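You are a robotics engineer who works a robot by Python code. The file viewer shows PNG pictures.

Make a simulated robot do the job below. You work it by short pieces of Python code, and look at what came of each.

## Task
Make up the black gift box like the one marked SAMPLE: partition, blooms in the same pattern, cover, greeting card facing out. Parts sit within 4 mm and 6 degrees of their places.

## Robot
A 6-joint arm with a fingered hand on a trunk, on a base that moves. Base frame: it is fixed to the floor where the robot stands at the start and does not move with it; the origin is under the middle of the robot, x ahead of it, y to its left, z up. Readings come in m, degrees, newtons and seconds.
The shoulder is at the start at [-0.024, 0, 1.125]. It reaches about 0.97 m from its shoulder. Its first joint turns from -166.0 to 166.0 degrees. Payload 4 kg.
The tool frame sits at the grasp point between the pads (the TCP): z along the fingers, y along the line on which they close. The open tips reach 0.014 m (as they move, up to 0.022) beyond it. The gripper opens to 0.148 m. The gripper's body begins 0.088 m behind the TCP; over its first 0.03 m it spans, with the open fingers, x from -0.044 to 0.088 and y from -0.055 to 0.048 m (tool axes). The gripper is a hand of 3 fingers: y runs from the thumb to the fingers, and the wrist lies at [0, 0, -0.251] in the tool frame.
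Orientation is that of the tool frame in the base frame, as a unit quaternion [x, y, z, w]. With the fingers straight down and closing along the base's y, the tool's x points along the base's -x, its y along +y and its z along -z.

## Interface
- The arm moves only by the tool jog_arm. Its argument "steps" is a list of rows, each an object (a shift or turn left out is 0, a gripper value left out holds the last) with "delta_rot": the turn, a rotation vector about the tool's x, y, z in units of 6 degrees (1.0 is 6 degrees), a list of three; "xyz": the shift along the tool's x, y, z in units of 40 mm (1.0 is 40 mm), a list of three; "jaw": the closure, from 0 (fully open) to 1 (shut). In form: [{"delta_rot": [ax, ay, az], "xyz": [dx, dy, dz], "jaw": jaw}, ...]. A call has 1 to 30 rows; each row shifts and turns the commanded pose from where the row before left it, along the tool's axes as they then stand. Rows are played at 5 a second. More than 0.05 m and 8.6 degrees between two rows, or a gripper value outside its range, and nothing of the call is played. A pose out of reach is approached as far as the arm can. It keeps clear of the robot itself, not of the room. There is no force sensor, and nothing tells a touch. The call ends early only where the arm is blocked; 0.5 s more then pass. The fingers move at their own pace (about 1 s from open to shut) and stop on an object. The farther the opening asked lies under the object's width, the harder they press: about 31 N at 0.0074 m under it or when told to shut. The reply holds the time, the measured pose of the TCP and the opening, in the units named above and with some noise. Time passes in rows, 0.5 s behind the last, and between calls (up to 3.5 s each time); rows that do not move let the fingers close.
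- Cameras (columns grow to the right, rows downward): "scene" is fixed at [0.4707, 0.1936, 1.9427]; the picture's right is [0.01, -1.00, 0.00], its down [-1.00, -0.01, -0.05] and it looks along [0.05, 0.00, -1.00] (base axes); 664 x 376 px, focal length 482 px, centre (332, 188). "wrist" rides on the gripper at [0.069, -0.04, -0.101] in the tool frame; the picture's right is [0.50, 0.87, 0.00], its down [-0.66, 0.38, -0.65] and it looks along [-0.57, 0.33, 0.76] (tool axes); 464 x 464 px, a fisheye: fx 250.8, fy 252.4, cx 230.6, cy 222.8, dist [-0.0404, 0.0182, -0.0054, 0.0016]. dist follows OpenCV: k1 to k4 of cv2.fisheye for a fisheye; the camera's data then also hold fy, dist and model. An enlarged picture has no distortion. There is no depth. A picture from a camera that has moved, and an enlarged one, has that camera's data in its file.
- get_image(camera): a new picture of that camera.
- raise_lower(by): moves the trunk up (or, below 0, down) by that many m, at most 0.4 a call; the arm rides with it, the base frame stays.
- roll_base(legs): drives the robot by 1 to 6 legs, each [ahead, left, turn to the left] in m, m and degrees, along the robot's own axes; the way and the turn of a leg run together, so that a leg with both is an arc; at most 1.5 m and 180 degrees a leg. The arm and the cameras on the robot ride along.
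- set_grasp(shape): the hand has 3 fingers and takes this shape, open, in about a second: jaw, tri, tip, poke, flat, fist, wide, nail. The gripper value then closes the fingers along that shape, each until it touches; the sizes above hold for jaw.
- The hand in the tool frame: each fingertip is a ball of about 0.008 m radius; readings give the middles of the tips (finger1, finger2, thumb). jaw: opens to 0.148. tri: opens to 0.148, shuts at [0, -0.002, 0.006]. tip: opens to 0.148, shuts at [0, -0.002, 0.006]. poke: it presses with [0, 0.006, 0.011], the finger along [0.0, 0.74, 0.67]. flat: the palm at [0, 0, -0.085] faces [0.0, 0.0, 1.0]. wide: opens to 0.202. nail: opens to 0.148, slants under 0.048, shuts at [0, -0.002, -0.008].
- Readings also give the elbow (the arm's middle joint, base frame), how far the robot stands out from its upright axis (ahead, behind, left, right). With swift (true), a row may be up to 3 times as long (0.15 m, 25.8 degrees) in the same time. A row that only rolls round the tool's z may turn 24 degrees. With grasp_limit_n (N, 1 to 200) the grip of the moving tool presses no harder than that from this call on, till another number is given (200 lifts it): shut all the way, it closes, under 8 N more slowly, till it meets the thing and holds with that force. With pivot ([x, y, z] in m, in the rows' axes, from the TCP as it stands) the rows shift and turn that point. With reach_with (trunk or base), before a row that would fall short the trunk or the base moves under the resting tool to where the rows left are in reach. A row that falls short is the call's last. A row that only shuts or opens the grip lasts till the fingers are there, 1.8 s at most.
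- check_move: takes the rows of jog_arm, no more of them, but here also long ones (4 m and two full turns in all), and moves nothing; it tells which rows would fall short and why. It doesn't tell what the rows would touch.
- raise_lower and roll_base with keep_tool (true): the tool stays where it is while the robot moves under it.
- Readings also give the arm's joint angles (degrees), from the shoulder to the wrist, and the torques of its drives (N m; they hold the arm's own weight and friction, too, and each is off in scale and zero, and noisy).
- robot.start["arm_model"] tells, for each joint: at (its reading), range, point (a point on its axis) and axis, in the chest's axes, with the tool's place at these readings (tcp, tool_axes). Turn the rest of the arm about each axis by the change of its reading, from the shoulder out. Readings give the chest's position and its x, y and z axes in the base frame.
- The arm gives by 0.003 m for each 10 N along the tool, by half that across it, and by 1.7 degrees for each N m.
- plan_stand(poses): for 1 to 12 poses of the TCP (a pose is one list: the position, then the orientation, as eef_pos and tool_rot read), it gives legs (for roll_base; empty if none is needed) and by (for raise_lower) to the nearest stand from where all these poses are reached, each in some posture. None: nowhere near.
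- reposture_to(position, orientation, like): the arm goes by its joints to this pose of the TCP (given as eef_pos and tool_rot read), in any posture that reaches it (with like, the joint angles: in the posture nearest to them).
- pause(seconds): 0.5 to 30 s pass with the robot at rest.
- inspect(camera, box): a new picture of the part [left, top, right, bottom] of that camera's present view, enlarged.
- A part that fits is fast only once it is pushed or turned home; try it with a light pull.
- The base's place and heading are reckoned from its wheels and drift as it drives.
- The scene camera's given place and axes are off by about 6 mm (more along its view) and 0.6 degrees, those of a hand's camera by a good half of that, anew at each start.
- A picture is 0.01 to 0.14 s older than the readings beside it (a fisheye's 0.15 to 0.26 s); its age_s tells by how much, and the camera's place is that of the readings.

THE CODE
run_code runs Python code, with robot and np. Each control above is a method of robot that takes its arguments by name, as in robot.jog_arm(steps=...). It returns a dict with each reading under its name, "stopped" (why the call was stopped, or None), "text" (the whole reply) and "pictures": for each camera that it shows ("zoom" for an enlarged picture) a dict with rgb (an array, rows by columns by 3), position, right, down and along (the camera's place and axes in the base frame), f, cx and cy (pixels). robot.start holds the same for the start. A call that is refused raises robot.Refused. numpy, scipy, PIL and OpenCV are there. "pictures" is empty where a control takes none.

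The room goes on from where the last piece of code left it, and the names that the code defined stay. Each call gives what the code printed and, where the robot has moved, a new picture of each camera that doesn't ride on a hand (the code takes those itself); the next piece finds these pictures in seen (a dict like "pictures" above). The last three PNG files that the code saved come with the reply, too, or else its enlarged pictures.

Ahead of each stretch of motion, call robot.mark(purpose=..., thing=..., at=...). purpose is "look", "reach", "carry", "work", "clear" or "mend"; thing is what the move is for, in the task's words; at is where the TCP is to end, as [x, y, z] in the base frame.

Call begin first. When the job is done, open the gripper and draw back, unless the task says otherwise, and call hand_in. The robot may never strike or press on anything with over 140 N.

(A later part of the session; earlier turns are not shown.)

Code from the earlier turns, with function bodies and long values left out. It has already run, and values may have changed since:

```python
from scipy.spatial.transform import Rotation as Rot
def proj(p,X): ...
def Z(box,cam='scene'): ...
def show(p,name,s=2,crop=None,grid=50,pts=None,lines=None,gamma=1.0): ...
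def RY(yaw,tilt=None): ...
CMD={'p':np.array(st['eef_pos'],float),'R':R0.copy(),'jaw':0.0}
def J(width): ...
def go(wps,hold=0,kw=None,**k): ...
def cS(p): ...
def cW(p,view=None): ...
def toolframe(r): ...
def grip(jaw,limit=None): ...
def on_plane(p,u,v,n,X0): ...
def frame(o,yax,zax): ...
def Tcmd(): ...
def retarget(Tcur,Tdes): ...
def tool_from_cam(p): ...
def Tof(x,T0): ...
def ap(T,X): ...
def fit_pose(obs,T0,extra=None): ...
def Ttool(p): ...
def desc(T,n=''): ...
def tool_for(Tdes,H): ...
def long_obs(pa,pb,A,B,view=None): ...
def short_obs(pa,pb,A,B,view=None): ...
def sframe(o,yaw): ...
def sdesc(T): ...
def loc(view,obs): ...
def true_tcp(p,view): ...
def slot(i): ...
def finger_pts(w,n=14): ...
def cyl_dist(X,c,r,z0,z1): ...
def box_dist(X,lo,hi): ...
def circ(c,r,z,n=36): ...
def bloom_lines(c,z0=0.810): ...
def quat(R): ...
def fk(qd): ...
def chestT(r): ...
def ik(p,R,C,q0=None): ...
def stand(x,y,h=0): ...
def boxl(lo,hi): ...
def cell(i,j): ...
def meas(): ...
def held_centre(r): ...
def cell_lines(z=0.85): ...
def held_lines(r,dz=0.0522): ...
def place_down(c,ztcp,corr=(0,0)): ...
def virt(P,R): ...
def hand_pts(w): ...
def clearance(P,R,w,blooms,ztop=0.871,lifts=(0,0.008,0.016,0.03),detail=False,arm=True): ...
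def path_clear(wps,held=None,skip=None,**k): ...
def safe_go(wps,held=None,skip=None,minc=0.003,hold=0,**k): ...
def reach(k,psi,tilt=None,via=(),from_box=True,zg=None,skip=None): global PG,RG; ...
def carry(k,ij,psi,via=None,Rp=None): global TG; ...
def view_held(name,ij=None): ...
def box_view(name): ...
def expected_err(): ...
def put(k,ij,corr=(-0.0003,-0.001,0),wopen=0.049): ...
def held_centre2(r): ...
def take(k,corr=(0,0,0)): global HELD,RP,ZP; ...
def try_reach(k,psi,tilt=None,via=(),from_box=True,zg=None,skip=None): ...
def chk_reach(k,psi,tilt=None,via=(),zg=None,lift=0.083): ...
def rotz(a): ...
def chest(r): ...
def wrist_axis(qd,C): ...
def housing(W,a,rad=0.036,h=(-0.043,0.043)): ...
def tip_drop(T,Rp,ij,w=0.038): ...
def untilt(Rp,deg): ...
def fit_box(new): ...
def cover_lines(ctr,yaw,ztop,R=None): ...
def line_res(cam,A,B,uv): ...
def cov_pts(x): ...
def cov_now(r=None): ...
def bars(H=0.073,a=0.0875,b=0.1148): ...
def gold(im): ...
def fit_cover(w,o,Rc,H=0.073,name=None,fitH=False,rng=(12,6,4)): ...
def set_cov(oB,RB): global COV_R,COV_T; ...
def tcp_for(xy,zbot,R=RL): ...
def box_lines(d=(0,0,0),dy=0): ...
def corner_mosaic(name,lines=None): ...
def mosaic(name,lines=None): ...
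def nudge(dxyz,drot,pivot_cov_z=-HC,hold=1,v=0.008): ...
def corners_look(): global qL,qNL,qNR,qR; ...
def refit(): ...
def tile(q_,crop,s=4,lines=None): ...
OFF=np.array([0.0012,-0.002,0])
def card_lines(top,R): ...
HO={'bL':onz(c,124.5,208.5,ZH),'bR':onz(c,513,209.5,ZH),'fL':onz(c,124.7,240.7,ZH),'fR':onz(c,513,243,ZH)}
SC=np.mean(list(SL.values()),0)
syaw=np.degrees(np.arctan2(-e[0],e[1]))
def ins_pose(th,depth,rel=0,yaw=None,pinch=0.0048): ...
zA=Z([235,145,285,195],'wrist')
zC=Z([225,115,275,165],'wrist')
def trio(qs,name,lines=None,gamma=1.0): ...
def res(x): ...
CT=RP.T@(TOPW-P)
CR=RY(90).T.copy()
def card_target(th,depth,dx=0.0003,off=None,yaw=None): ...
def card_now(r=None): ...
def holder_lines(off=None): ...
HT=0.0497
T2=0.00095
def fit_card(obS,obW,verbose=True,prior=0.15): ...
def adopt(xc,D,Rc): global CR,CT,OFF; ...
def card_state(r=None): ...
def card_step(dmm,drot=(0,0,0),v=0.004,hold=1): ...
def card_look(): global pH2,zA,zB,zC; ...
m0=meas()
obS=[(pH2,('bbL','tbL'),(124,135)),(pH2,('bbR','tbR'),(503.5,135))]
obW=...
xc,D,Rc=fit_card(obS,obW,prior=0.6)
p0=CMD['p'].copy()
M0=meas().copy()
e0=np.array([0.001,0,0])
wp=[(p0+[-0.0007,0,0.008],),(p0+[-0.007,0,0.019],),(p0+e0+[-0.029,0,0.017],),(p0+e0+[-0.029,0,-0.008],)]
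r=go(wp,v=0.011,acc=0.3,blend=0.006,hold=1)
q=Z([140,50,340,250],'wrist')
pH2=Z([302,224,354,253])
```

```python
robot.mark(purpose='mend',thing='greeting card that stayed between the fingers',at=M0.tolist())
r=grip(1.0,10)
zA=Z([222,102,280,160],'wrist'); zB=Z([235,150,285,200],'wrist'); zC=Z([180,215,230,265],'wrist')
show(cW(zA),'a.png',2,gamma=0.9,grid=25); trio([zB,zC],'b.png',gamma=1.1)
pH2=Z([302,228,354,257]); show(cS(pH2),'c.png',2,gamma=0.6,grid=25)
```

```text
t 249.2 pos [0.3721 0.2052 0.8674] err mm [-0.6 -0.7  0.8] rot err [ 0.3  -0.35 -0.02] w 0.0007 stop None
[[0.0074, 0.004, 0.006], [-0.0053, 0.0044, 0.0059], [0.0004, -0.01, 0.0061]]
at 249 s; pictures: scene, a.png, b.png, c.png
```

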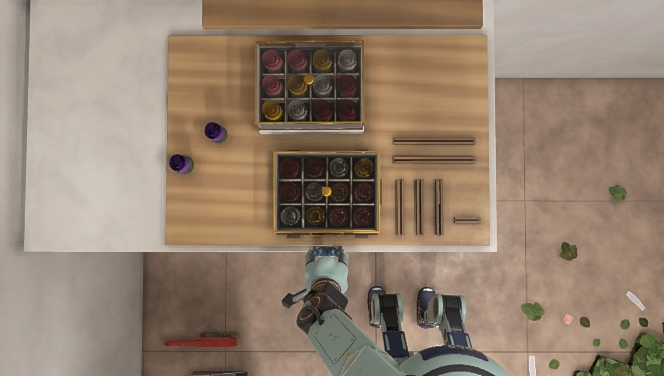

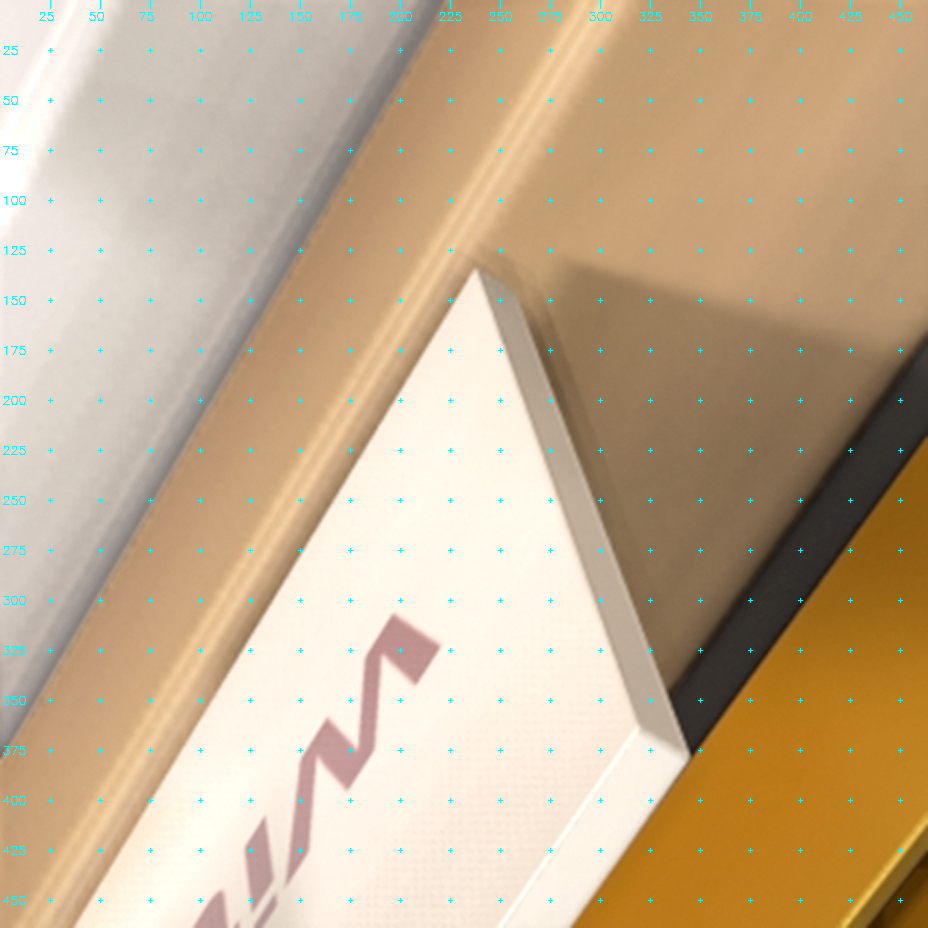

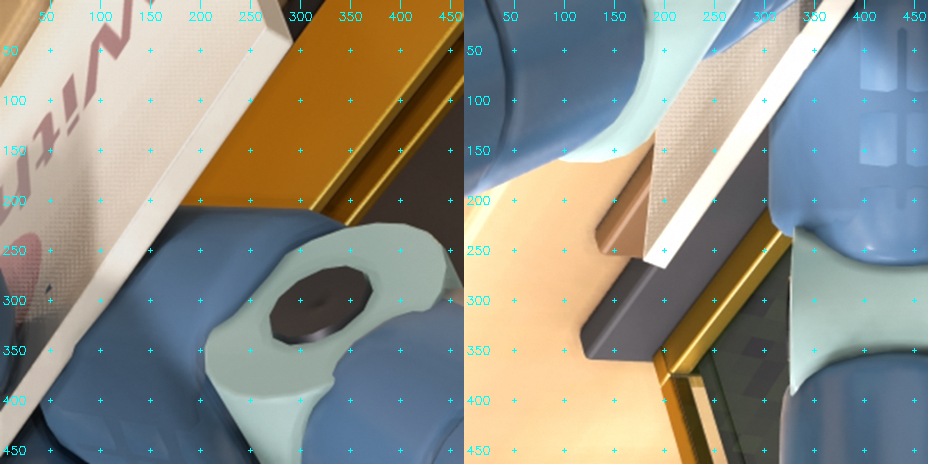

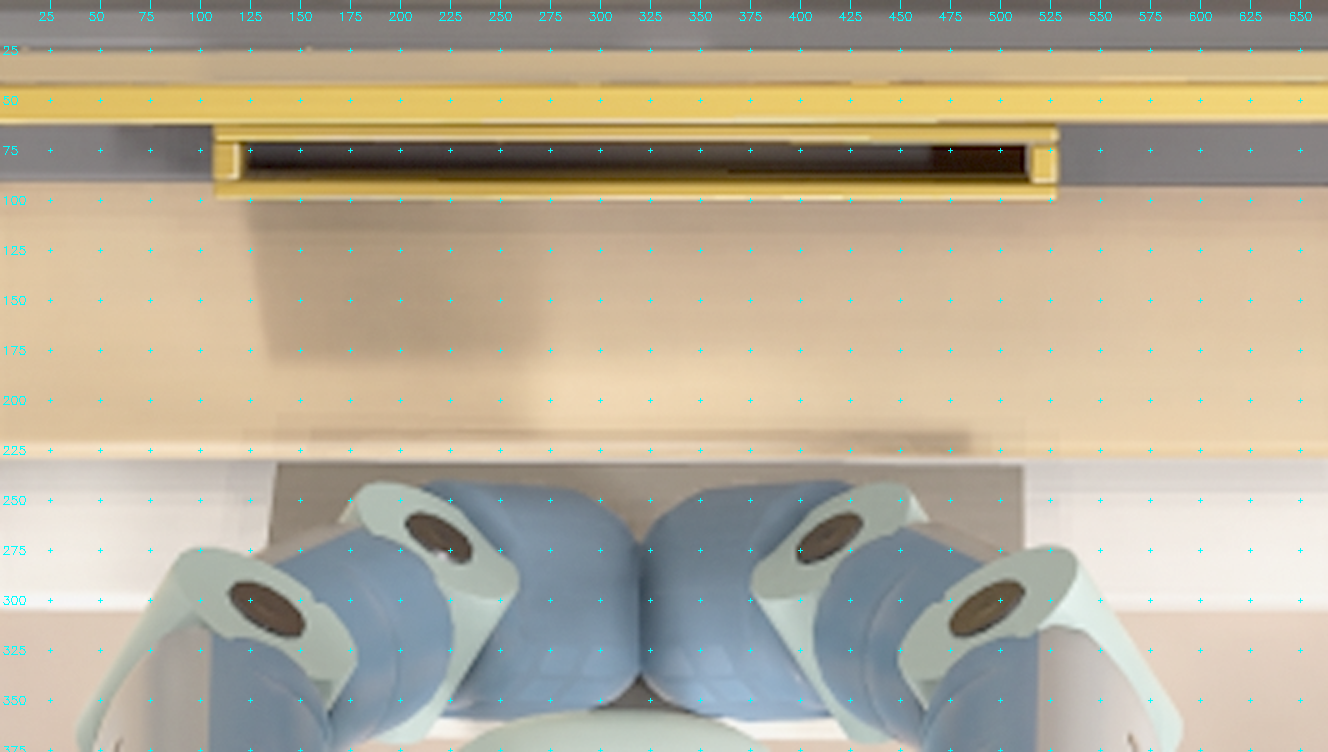

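```python
zD=Z([258,125,316,183],'wrist'); show(cW(zD),'a.png',2,gamma=0.9,grid=25)
```

```text
at 249 s; pictures: a.png
```

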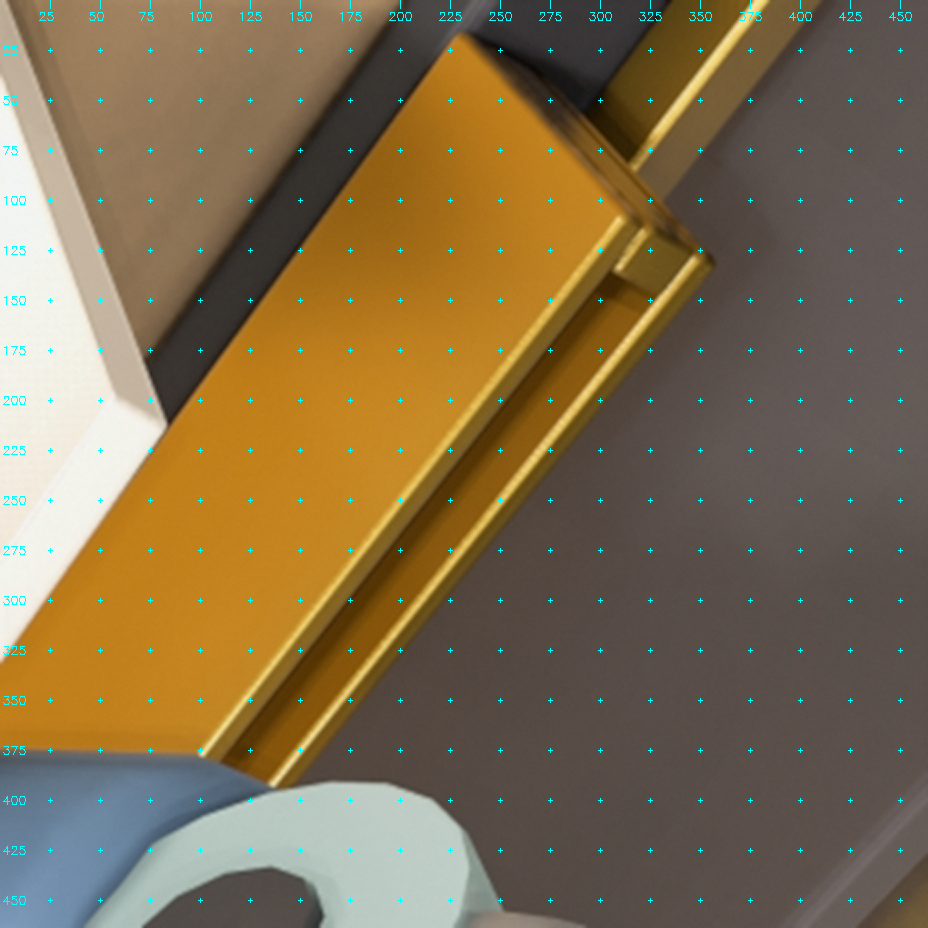

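```python
obS=[(pH2,'bbL',(138.5,231.3)),(pH2,'bbR',(511.5,232.7))]
obW=[(zA,'bfL',(237.7,133.5)),(zA,'bbL',(257.5,145)),(zA,'tfL',(319.3,363.5)),(zA,'tbL',(345.5,379.5)),(zA,('bfL','bfR'),(36.5,464)),(zC,'tfR',(180,259.5)),(zC,'tbR',(201,268)),
     (zD,('ofL','ofR'),(309,108)),(zD,('ofL','ofR'),(98,376)),(zD,'sfL',(306,136)),(zD,('sfL','sfR'),(110,381)),(zD,'sbL',(329.5,148.5)),(zD,('sbL','sbR'),(134,391)),(zD,'obL',(358,131)),(zD,'ofL',(313,104))]
xc,D,Rc=fit_card(obS,obW,prior=0.1)
adopt(xc,D,Rc); print(CT,OFF,np.round(Rot.from_matrix(RY(90)@CR).as_euler('xyz',degrees=True),2))
for h in (0.013,0.014,0.015,0.016): print(h,proj(cW(zD),np.array([HO['fL']+OFF-[0,0,h]])))
```

```text
x [-0.03 -0.33 -2.19 -1.47  1.73 -0.12  1.    1.86  1.83] 
res [ 2.9 -0.1  4.5  1.7  2.9 -3.3  1.7 -3.3  0.1  1.  -1.3 -0.4  1.2  0.3  0.9  0.2  0.3  1.1  0.8 -2.2  1.  -0.1 -1.6  0.8 -0.5 -0.8 -0.6 -1.   2.4
 -0.1  0.2 -0.   0.3  0.6  0.5  0.1  0.2 -0. ]
bfL [-29.83  32.37 -15.37]  bbL [-28.05  32.38 -14.7 ]  bfR [-29.9  -35.61 -13.73]  bbR [-28.12 -35.6  -13.06]  
lean/roll/yaw [ -1.47 -20.56   0.46]
[ 0.0013 -0.0017  0.002 ] [ 0.0017 -0.0006 -0.0001] [-1.14  0.78  0.02]
0.013 [[241.8358  29.6107]]
0.014 [[236.7455  23.9714]]
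0.015 [[231.6932  18.3744]]
0.016 [[226.6785  12.819 ]]
at 249 s; pictures: none, as the robot has not moved
```

```python
top,Rc0=card_now(); Rt=rotz(syaw)@Rot.from_euler('y',-24,degrees=True).as_matrix(); Dm=Rt@Rc0.T
bf=top+Rc0@[-T2,0,-HT]; arm=CMD['p']-bf
def tcp_at(x,y,z): return SC+OFF+rotz(syaw)@(np.array([x,y,z])/1000)+Dm@arm
Rn=Dm@CMD['R']
robot.mark(purpose='mend',thing='greeting card back into its holder',at=tcp_at(-0.2,0,-4).tolist())
wp=[(tcp_at(-22,-1,7),Rn),(tcp_at(-4,-0.5,8),),(tcp_at(-2.3,-0.4,3.5),)]
r=go(wp,v=0.012,w=3,acc=0.25,blend=0.005,hold=1); print(card_state())
card_look()
```

```text
t 251.0 pos [0.3969 0.2061 0.8849] err mm [-0.5 -0.   1.3] rot err [-0.1  -0.07 -0.09] w 0.001 stop None
{'bfL': array([-2.33, 33.94,  3.66]), 'bfR': array([ -2.42, -34.06,   4.13]), 'bbL': array([-0.59, 33.94,  4.43]), 'bbR': array([ -0.68, -34.06,   4.9 ])}
at 251 s; pictures: scene, a.png, b.png, c.png
```

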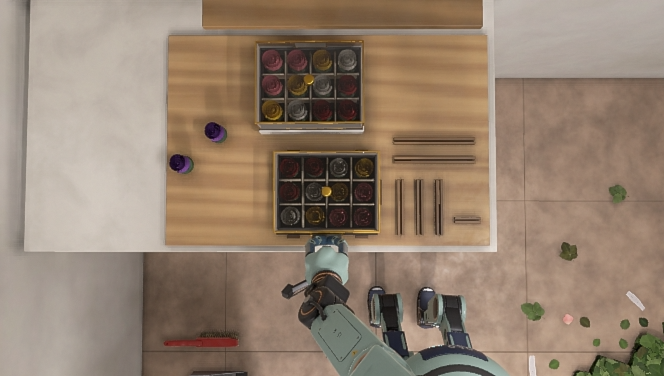

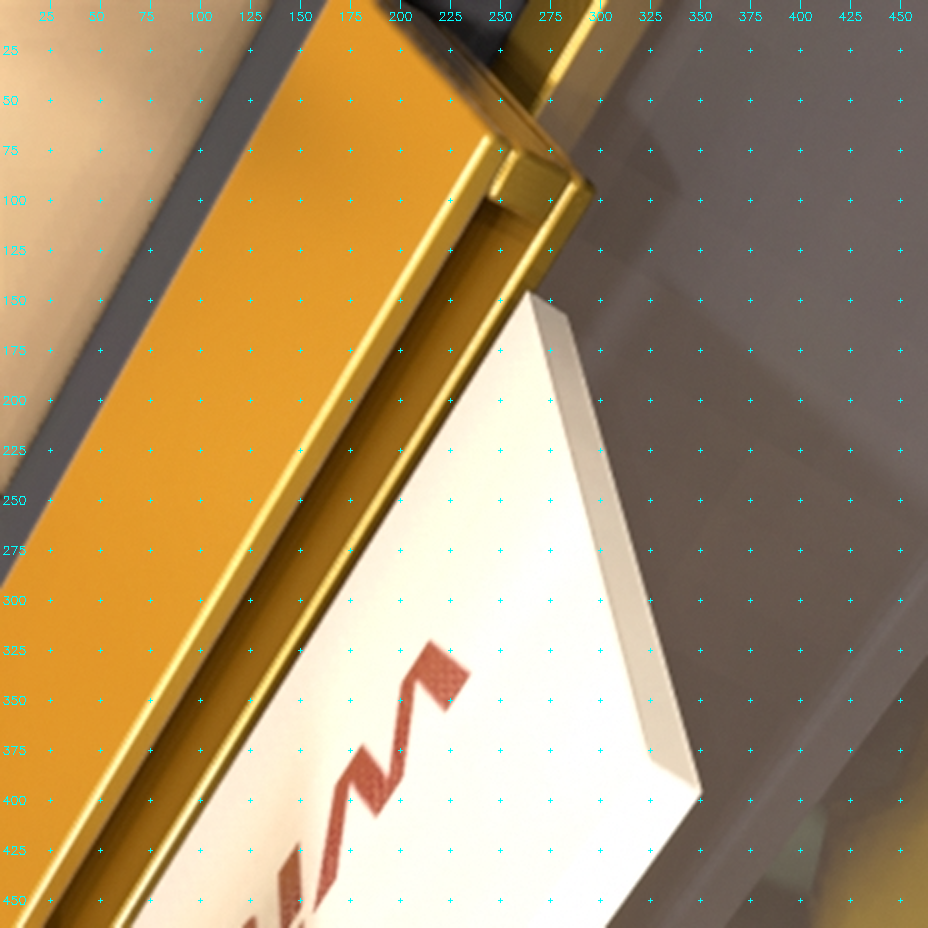

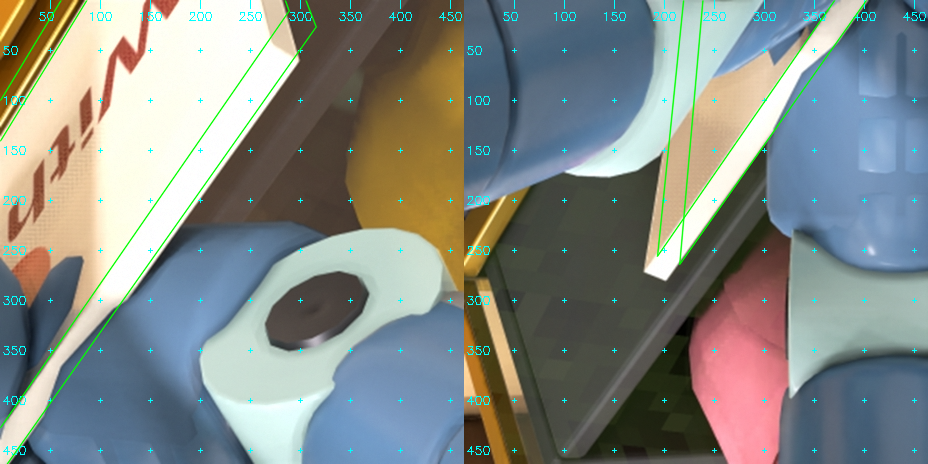

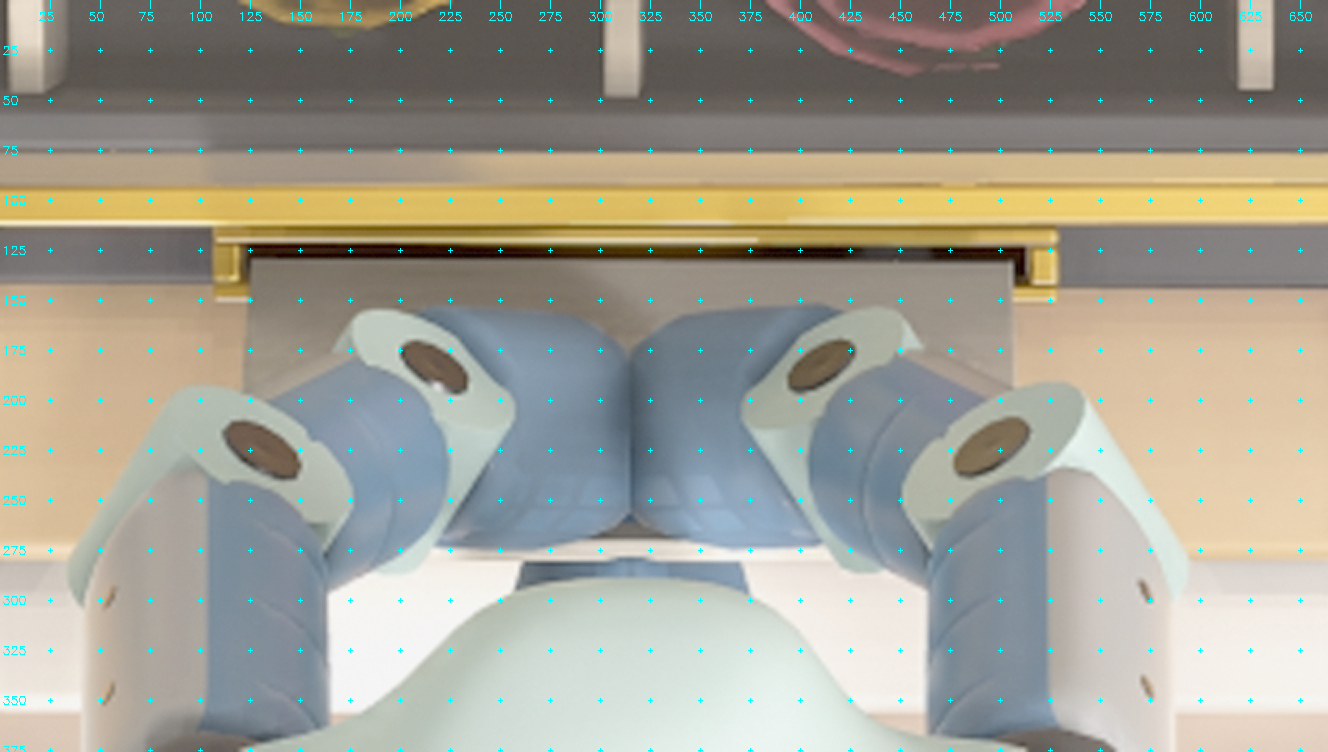

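```python
obS=[(pH2,'bbL',(125.5,129.2)),(pH2,'bbR',(506,131.3)),(pH2,('tbL','tbR'),(315,269.5))]
obW=[(zA,'bfL',(263.7,144.7)),(zA,'bbL',(283,157.3)),(zA,'tfL',(325.5,379.5)),(zA,'tbL',(351,395.5)),(zA,('bfL','bfR'),(65.5,464)),(zC,'tfR',(180.5,271.5)),(zC,'tbR',(201.5,280.5)),
     (zA,('ofL','ofR'),(241,69)),(zA,('ofL','ofR'),(7,464)),(zA,'sfL',(243,99.5)),(zA,('sfL','sfR'),(22,464)),(zA,'sbL',(269.5,114)),(zA,('sbL','sbR'),(55,464)),(zA,'obL',(298.5,94)),(zA,'ofL',(245,64))]
xc,D,Rc=fit_card(obS,obW,prior=0.1)
```

```text
x [-0.13 -0.19  0.38  0.62 -1.87 -0.03 -0.2  -1.74  0.12] 
res [ 0.7 -0.   0.8  0.1 -0.2  0.8 -0.3  0.1 -0.9  0.3  0.5 -0.4 -0.4 -0.1  0.1  0.3  0.  -0.1  1.3  0.3 -1.2  0.1  0.2 -0.  -0.3 -0.1 -0.9 -1.2 -0.
  1.5  0.1 -0.2 -0.  -0.1 -0.5  0.  -0.  -0.2  0.1]
bfL [-0.95 34.21  5.05]  bbL [ 0.76 34.2   5.87]  bfR [ -1.09 -33.79   4.8 ]  bbR [  0.63 -33.8    5.62]  
lean/roll/yaw [  0.23 -25.59  -0.22]
at 251 s; pictures: none, as the robot has not moved
```

```python
adopt(xc,D,Rc)
r=card_step((-0.3,-0.2,-3.2),(-0.2,1.3,0.1),v=0.002)
card_look()
```

```text
t 251.9 pos [0.3996 0.2048 0.8802] err mm [ 1.5 -1.3 -0.7] rot err [ 0.11 -0.37 -0.26] w 0.001 stop None
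asked [ 0.8 -0.1 -2.8] got [ 2.7 -1.3 -4.7] [-50.4, 26.1, 0.0, 130.9, -87.2, 22.7, 131.9] [-0.8, -15.01, 1.03, -3.99, -0.13, 0.19, -0.09]
{'bfL': array([ 0.95, 32.88,  0.02]), 'bfR': array([  0.73, -35.12,  -0.24]), 'bbL': array([ 2.68, 32.87,  0.81]), 'bbR': array([  2.45, -35.13,   0.55])}
at 252 s; pictures: scene, a.png, b.png, c.png
```

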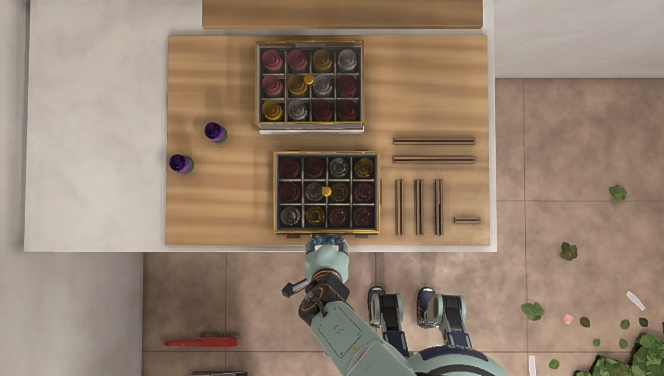

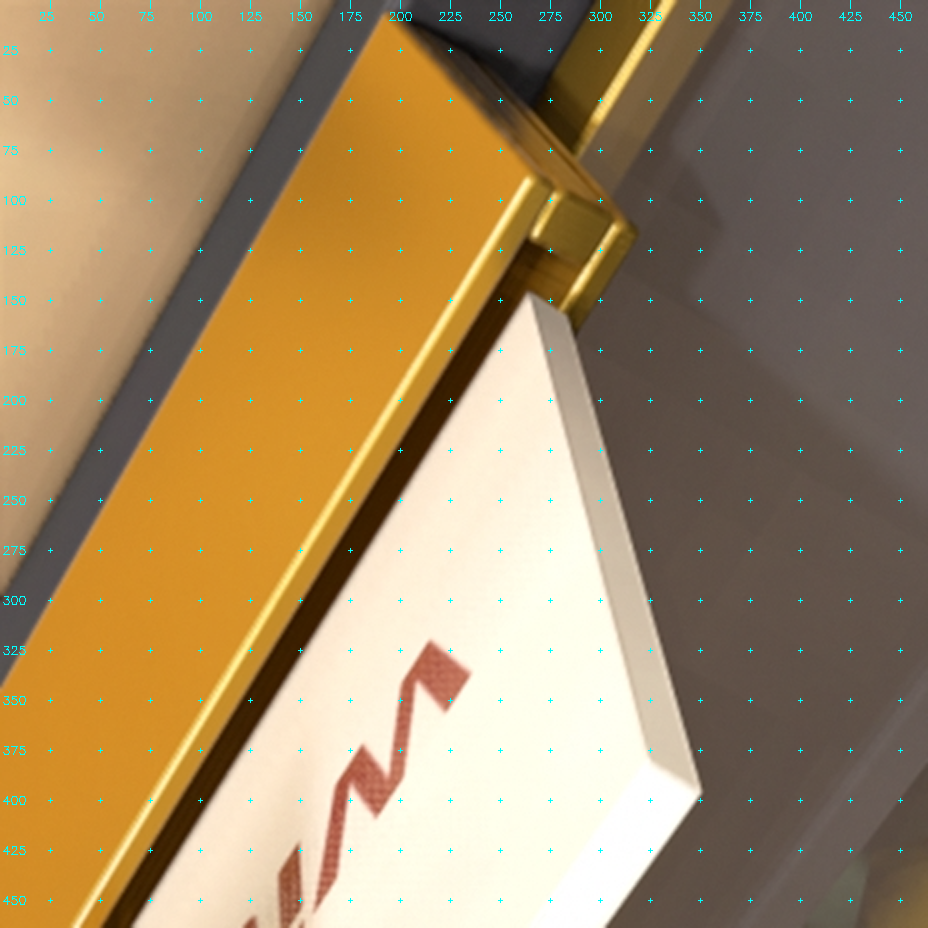

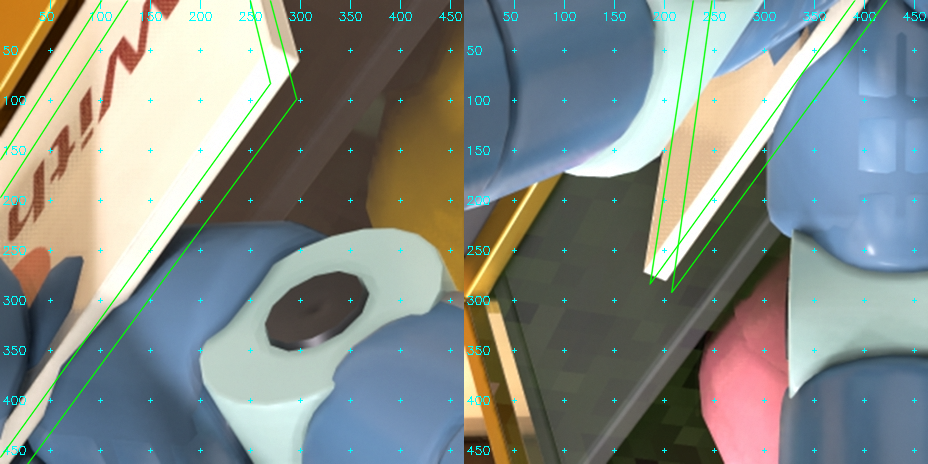

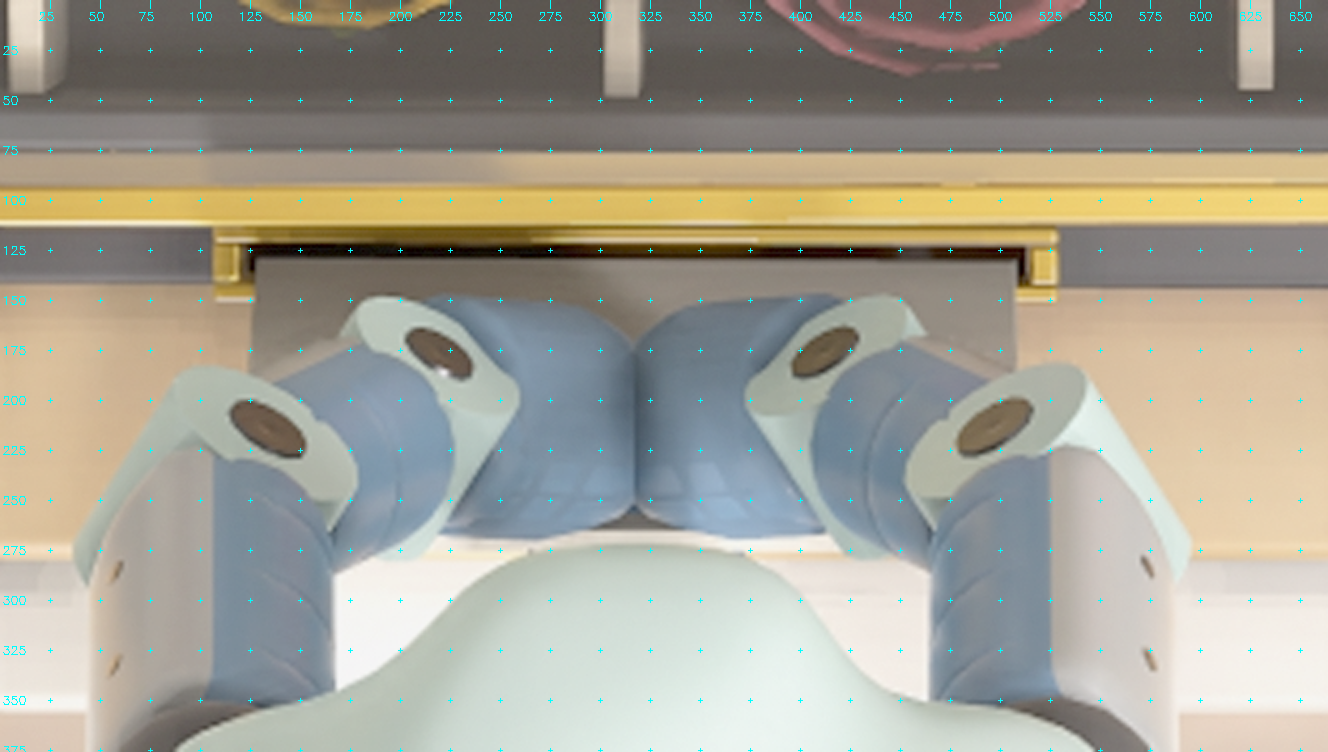

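```python
m0=meas(); p0=CMD['p'].copy()
r=go([(p0+[0.0,-0.0001,-0.0024],),(p0+[0.0009,-0.0002,-0.0051],)],v=0.002,acc=0.7,blend=0.0005,hold=1); print(np.round((meas()-m0)*1000,1),r['joint torques'],r['fingertips'])
card_look()
```

```text
t 253.0 pos [0.4014 0.2055 0.8762] err mm [ 2.4 -0.4  0.4] rot err [ 0.09 -0.38 -0.18] w 0.001 stop None
[ 1.8  0.7 -4. ] [-0.72, -15.58, 0.89, -3.91, -0.24, 0.24, -0.09] [[0.0063, 0.0038, 0.0053], [-0.0061, 0.0042, 0.0053], [-0.0001, -0.0088, 0.0056]]
at 253 s; pictures: scene, a.png, b.png, c.png
```

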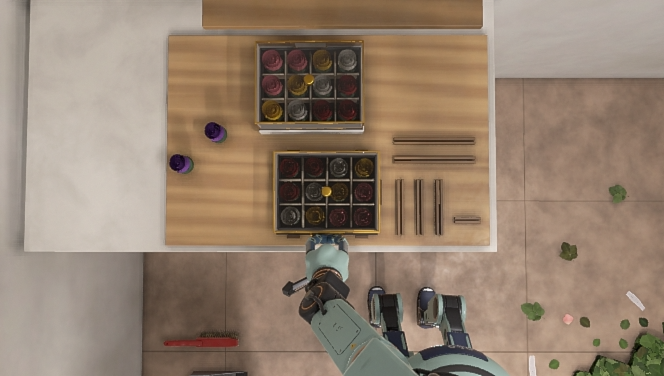

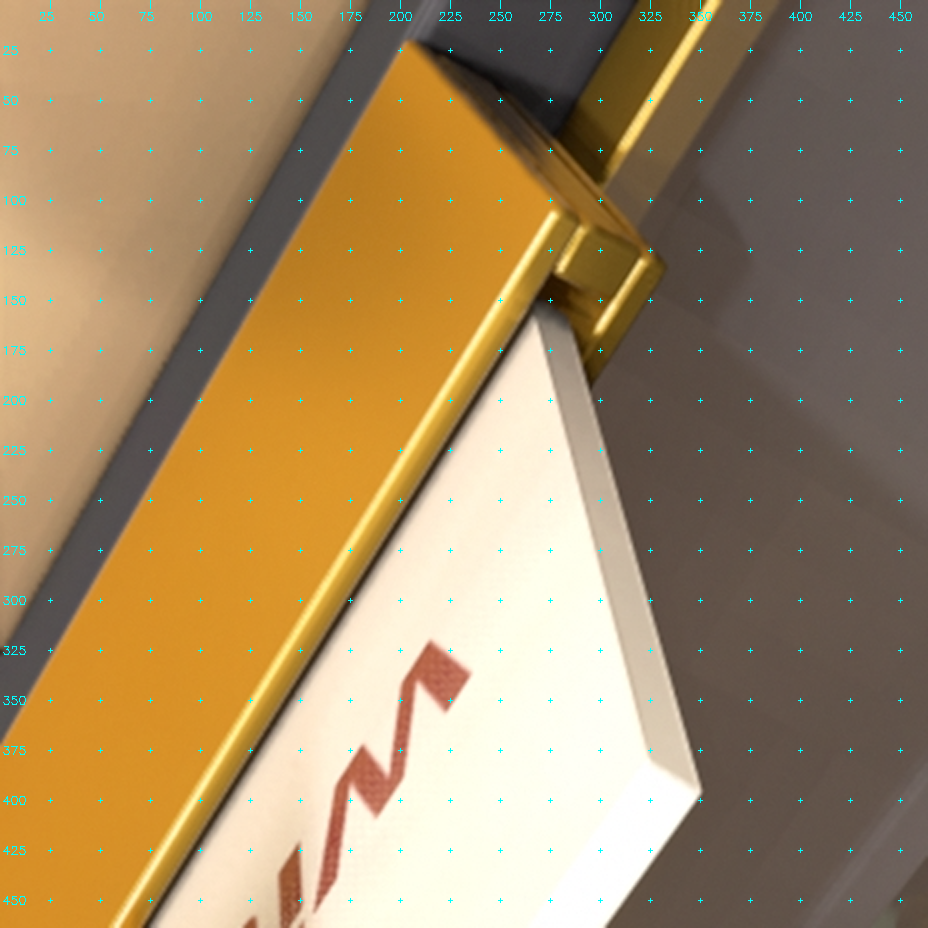

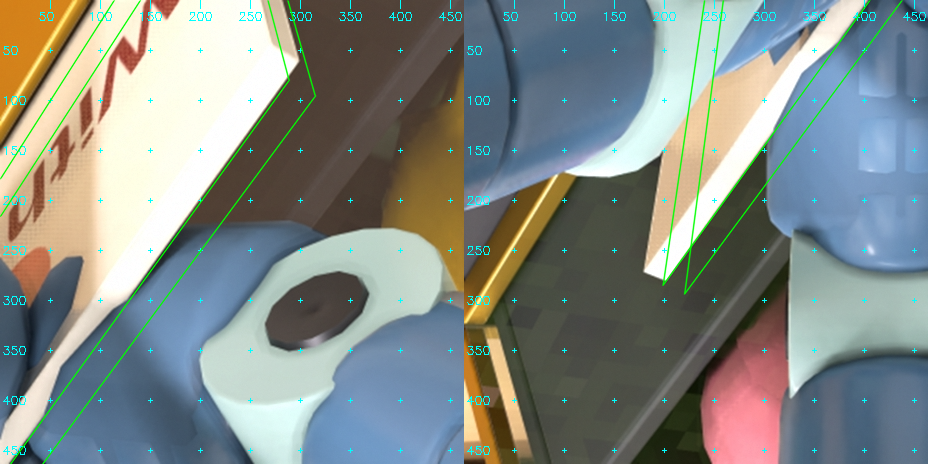

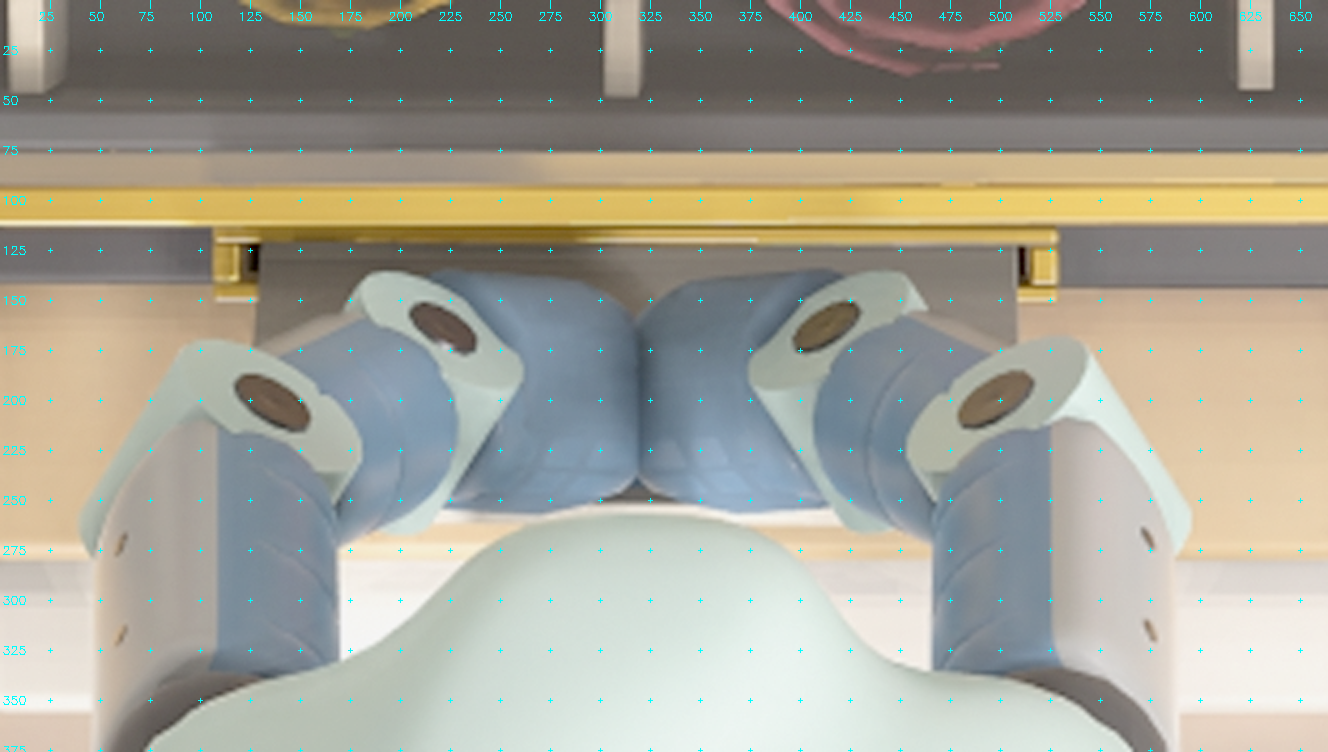

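```python
obS=[(pH2,('bbL','tbL'),(129.3,130)),(pH2,('bbR','tbR'),(508.5,130)),(pH2,('tbL','tbR'),(318,251.5))]
obW=[(zA,('bfL','tfL'),(267.5,160)),(zA,('bbL','tbL'),(288,175)),(zA,'tfL',(325.5,379.5)),(zA,'tbL',(351,395.5)),(zC,'tfR',(180.5,271.5)),(zC,'tbR',(201.5,280.5)),
     (zA,('ofL','ofR'),(274.5,106)),(zA,('ofL','ofR'),(54,464)),(zA,'sfL',(276.5,137)),(zA,('sfL','sfR'),(70,464)),(zA,'sbL',(304,151.5)),(zA,'obL',(333,132)),(zA,'ofL',(279,101))]
xc,D,Rc=fit_card(obS,obW,prior=0.6)
```

```text
x [-1.97  0.13  0.31  0.03  0.3   0.17 -0.85  1.59 -0.27] 
res [ 0.3 -0.2 -0.   0.3 -0.2  0.3  0.5 -0.3 -0.4  0.1  0.2  0.  -0.3  1.1  0.5 -1.3 -0.   0.3 -0.2 -0.   0.1 -1.7 -0.1  0.9  0.   0.2  0.1 -0.3  0.5
 -0.1 -1.7  1.   0. ]
bfL [ 0.41 33.81 -3.76]  bbL [ 2.14 33.81 -2.97]  bfR [  0.48 -34.19  -4.04]  bbR [  2.22 -34.19  -3.26]  
lean/roll/yaw [  0.26 -24.3   -0.05]
at 253 s; pictures: none, as the robot has not moved
```

```python
robot.mark(purpose='clear',thing='greeting card',at=(meas()+[-0.008,0,0.018]).tolist())
r=grip(J(0.0165))
zA=Z([222,102,280,160],'wrist'); zB=Z([195,150,275,230],'wrist')
show(cW(zA),'a.png',2,gamma=0.9,grid=25); show(cW(zB),'b.png',2,gamma=0.9)
pH2=Z([302,224,354,253]); show(cS(pH2),'c.png',2,gamma=0.6,grid=25)
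```

```text
t 254.2 pos [0.4015 0.2056 0.8764] err mm [ 2.5 -0.3  0.6] rot err [ 0.09 -0.38 -0.18] w 0.0165 stop None
[[0.0141, 0.0081, 0.0056], [-0.0129, 0.0087, 0.0058], [0.0, -0.0169, 0.0059]]
at 254 s; pictures: scene, a.png, b.png, c.png
```

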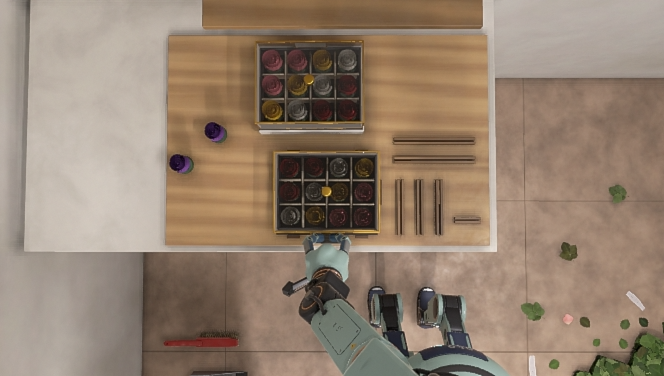

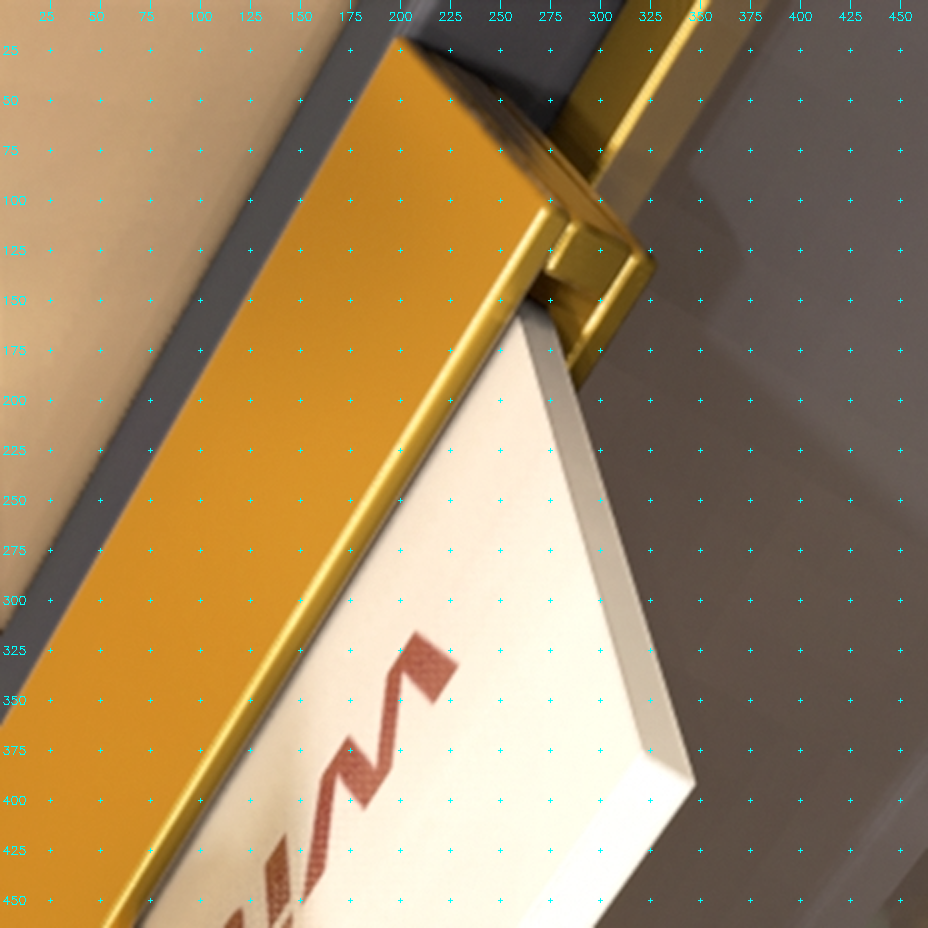

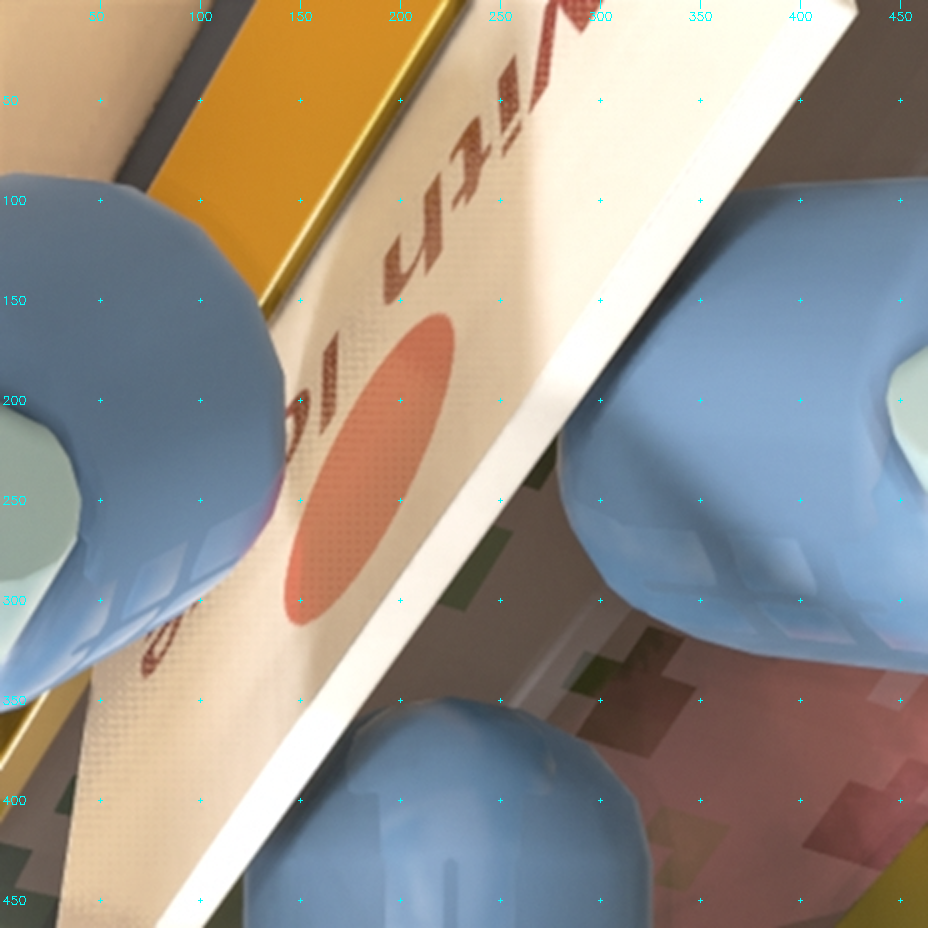

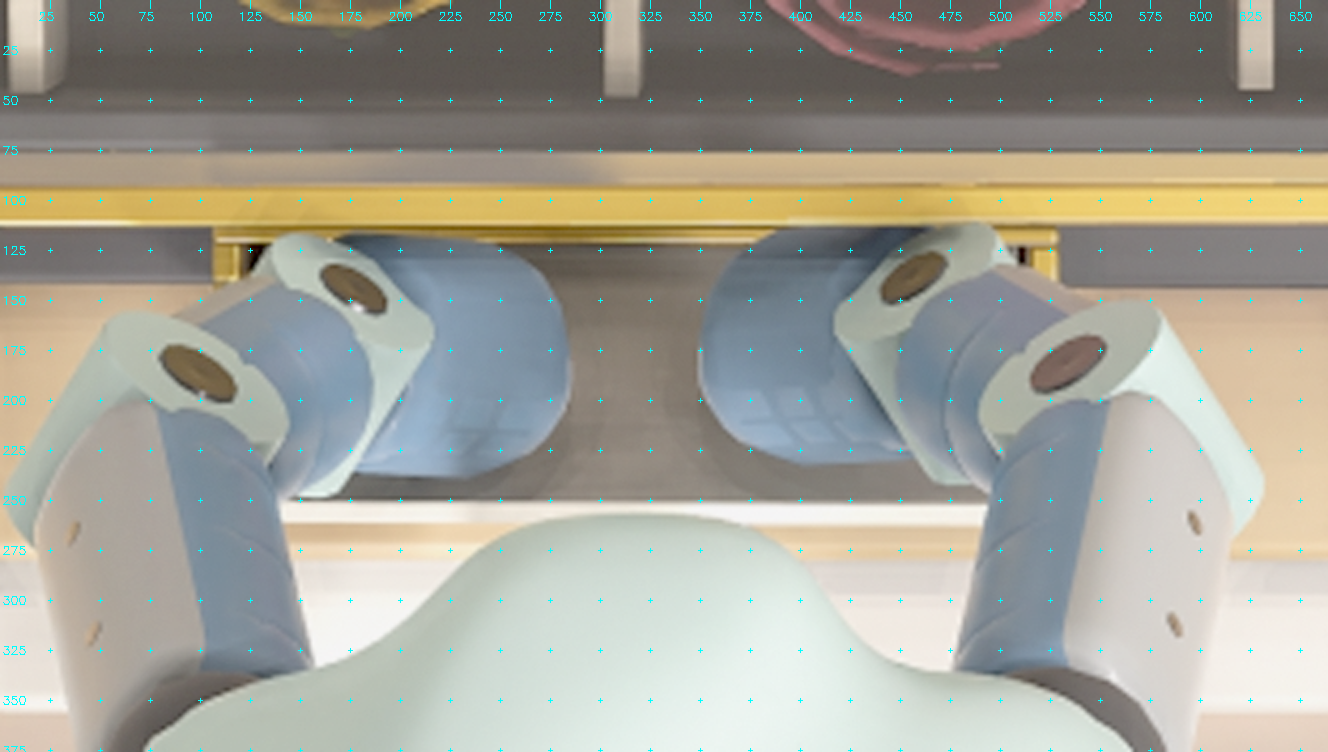

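```python
p0=CMD['p'].copy(); M0=meas().copy(); P0C=p0.copy()
r=go([(p0+[-0.001,0,0.009],),(p0+[-0.007,0,0.020],)],v=0.006,acc=0.5,blend=0.003,hold=1); print(meas()-M0)
q=Z([160,80,320,240],'wrist'); show(cW(q),'a.png',2,gamma=0.8)
pH2=Z([302,224,354,253]); show(cS(pH2),'c.png',2,gamma=0.6,grid=25)
```

```text
t 255.5 pos [0.393  0.2054 0.8966] err mm [ 1.  -0.5  0.8] rot err [ 0.17 -0.46 -0.17] w 0.0165 stop None
[-0.0085 -0.0002  0.0202]
at 256 s; pictures: scene, a.png, c.png
```

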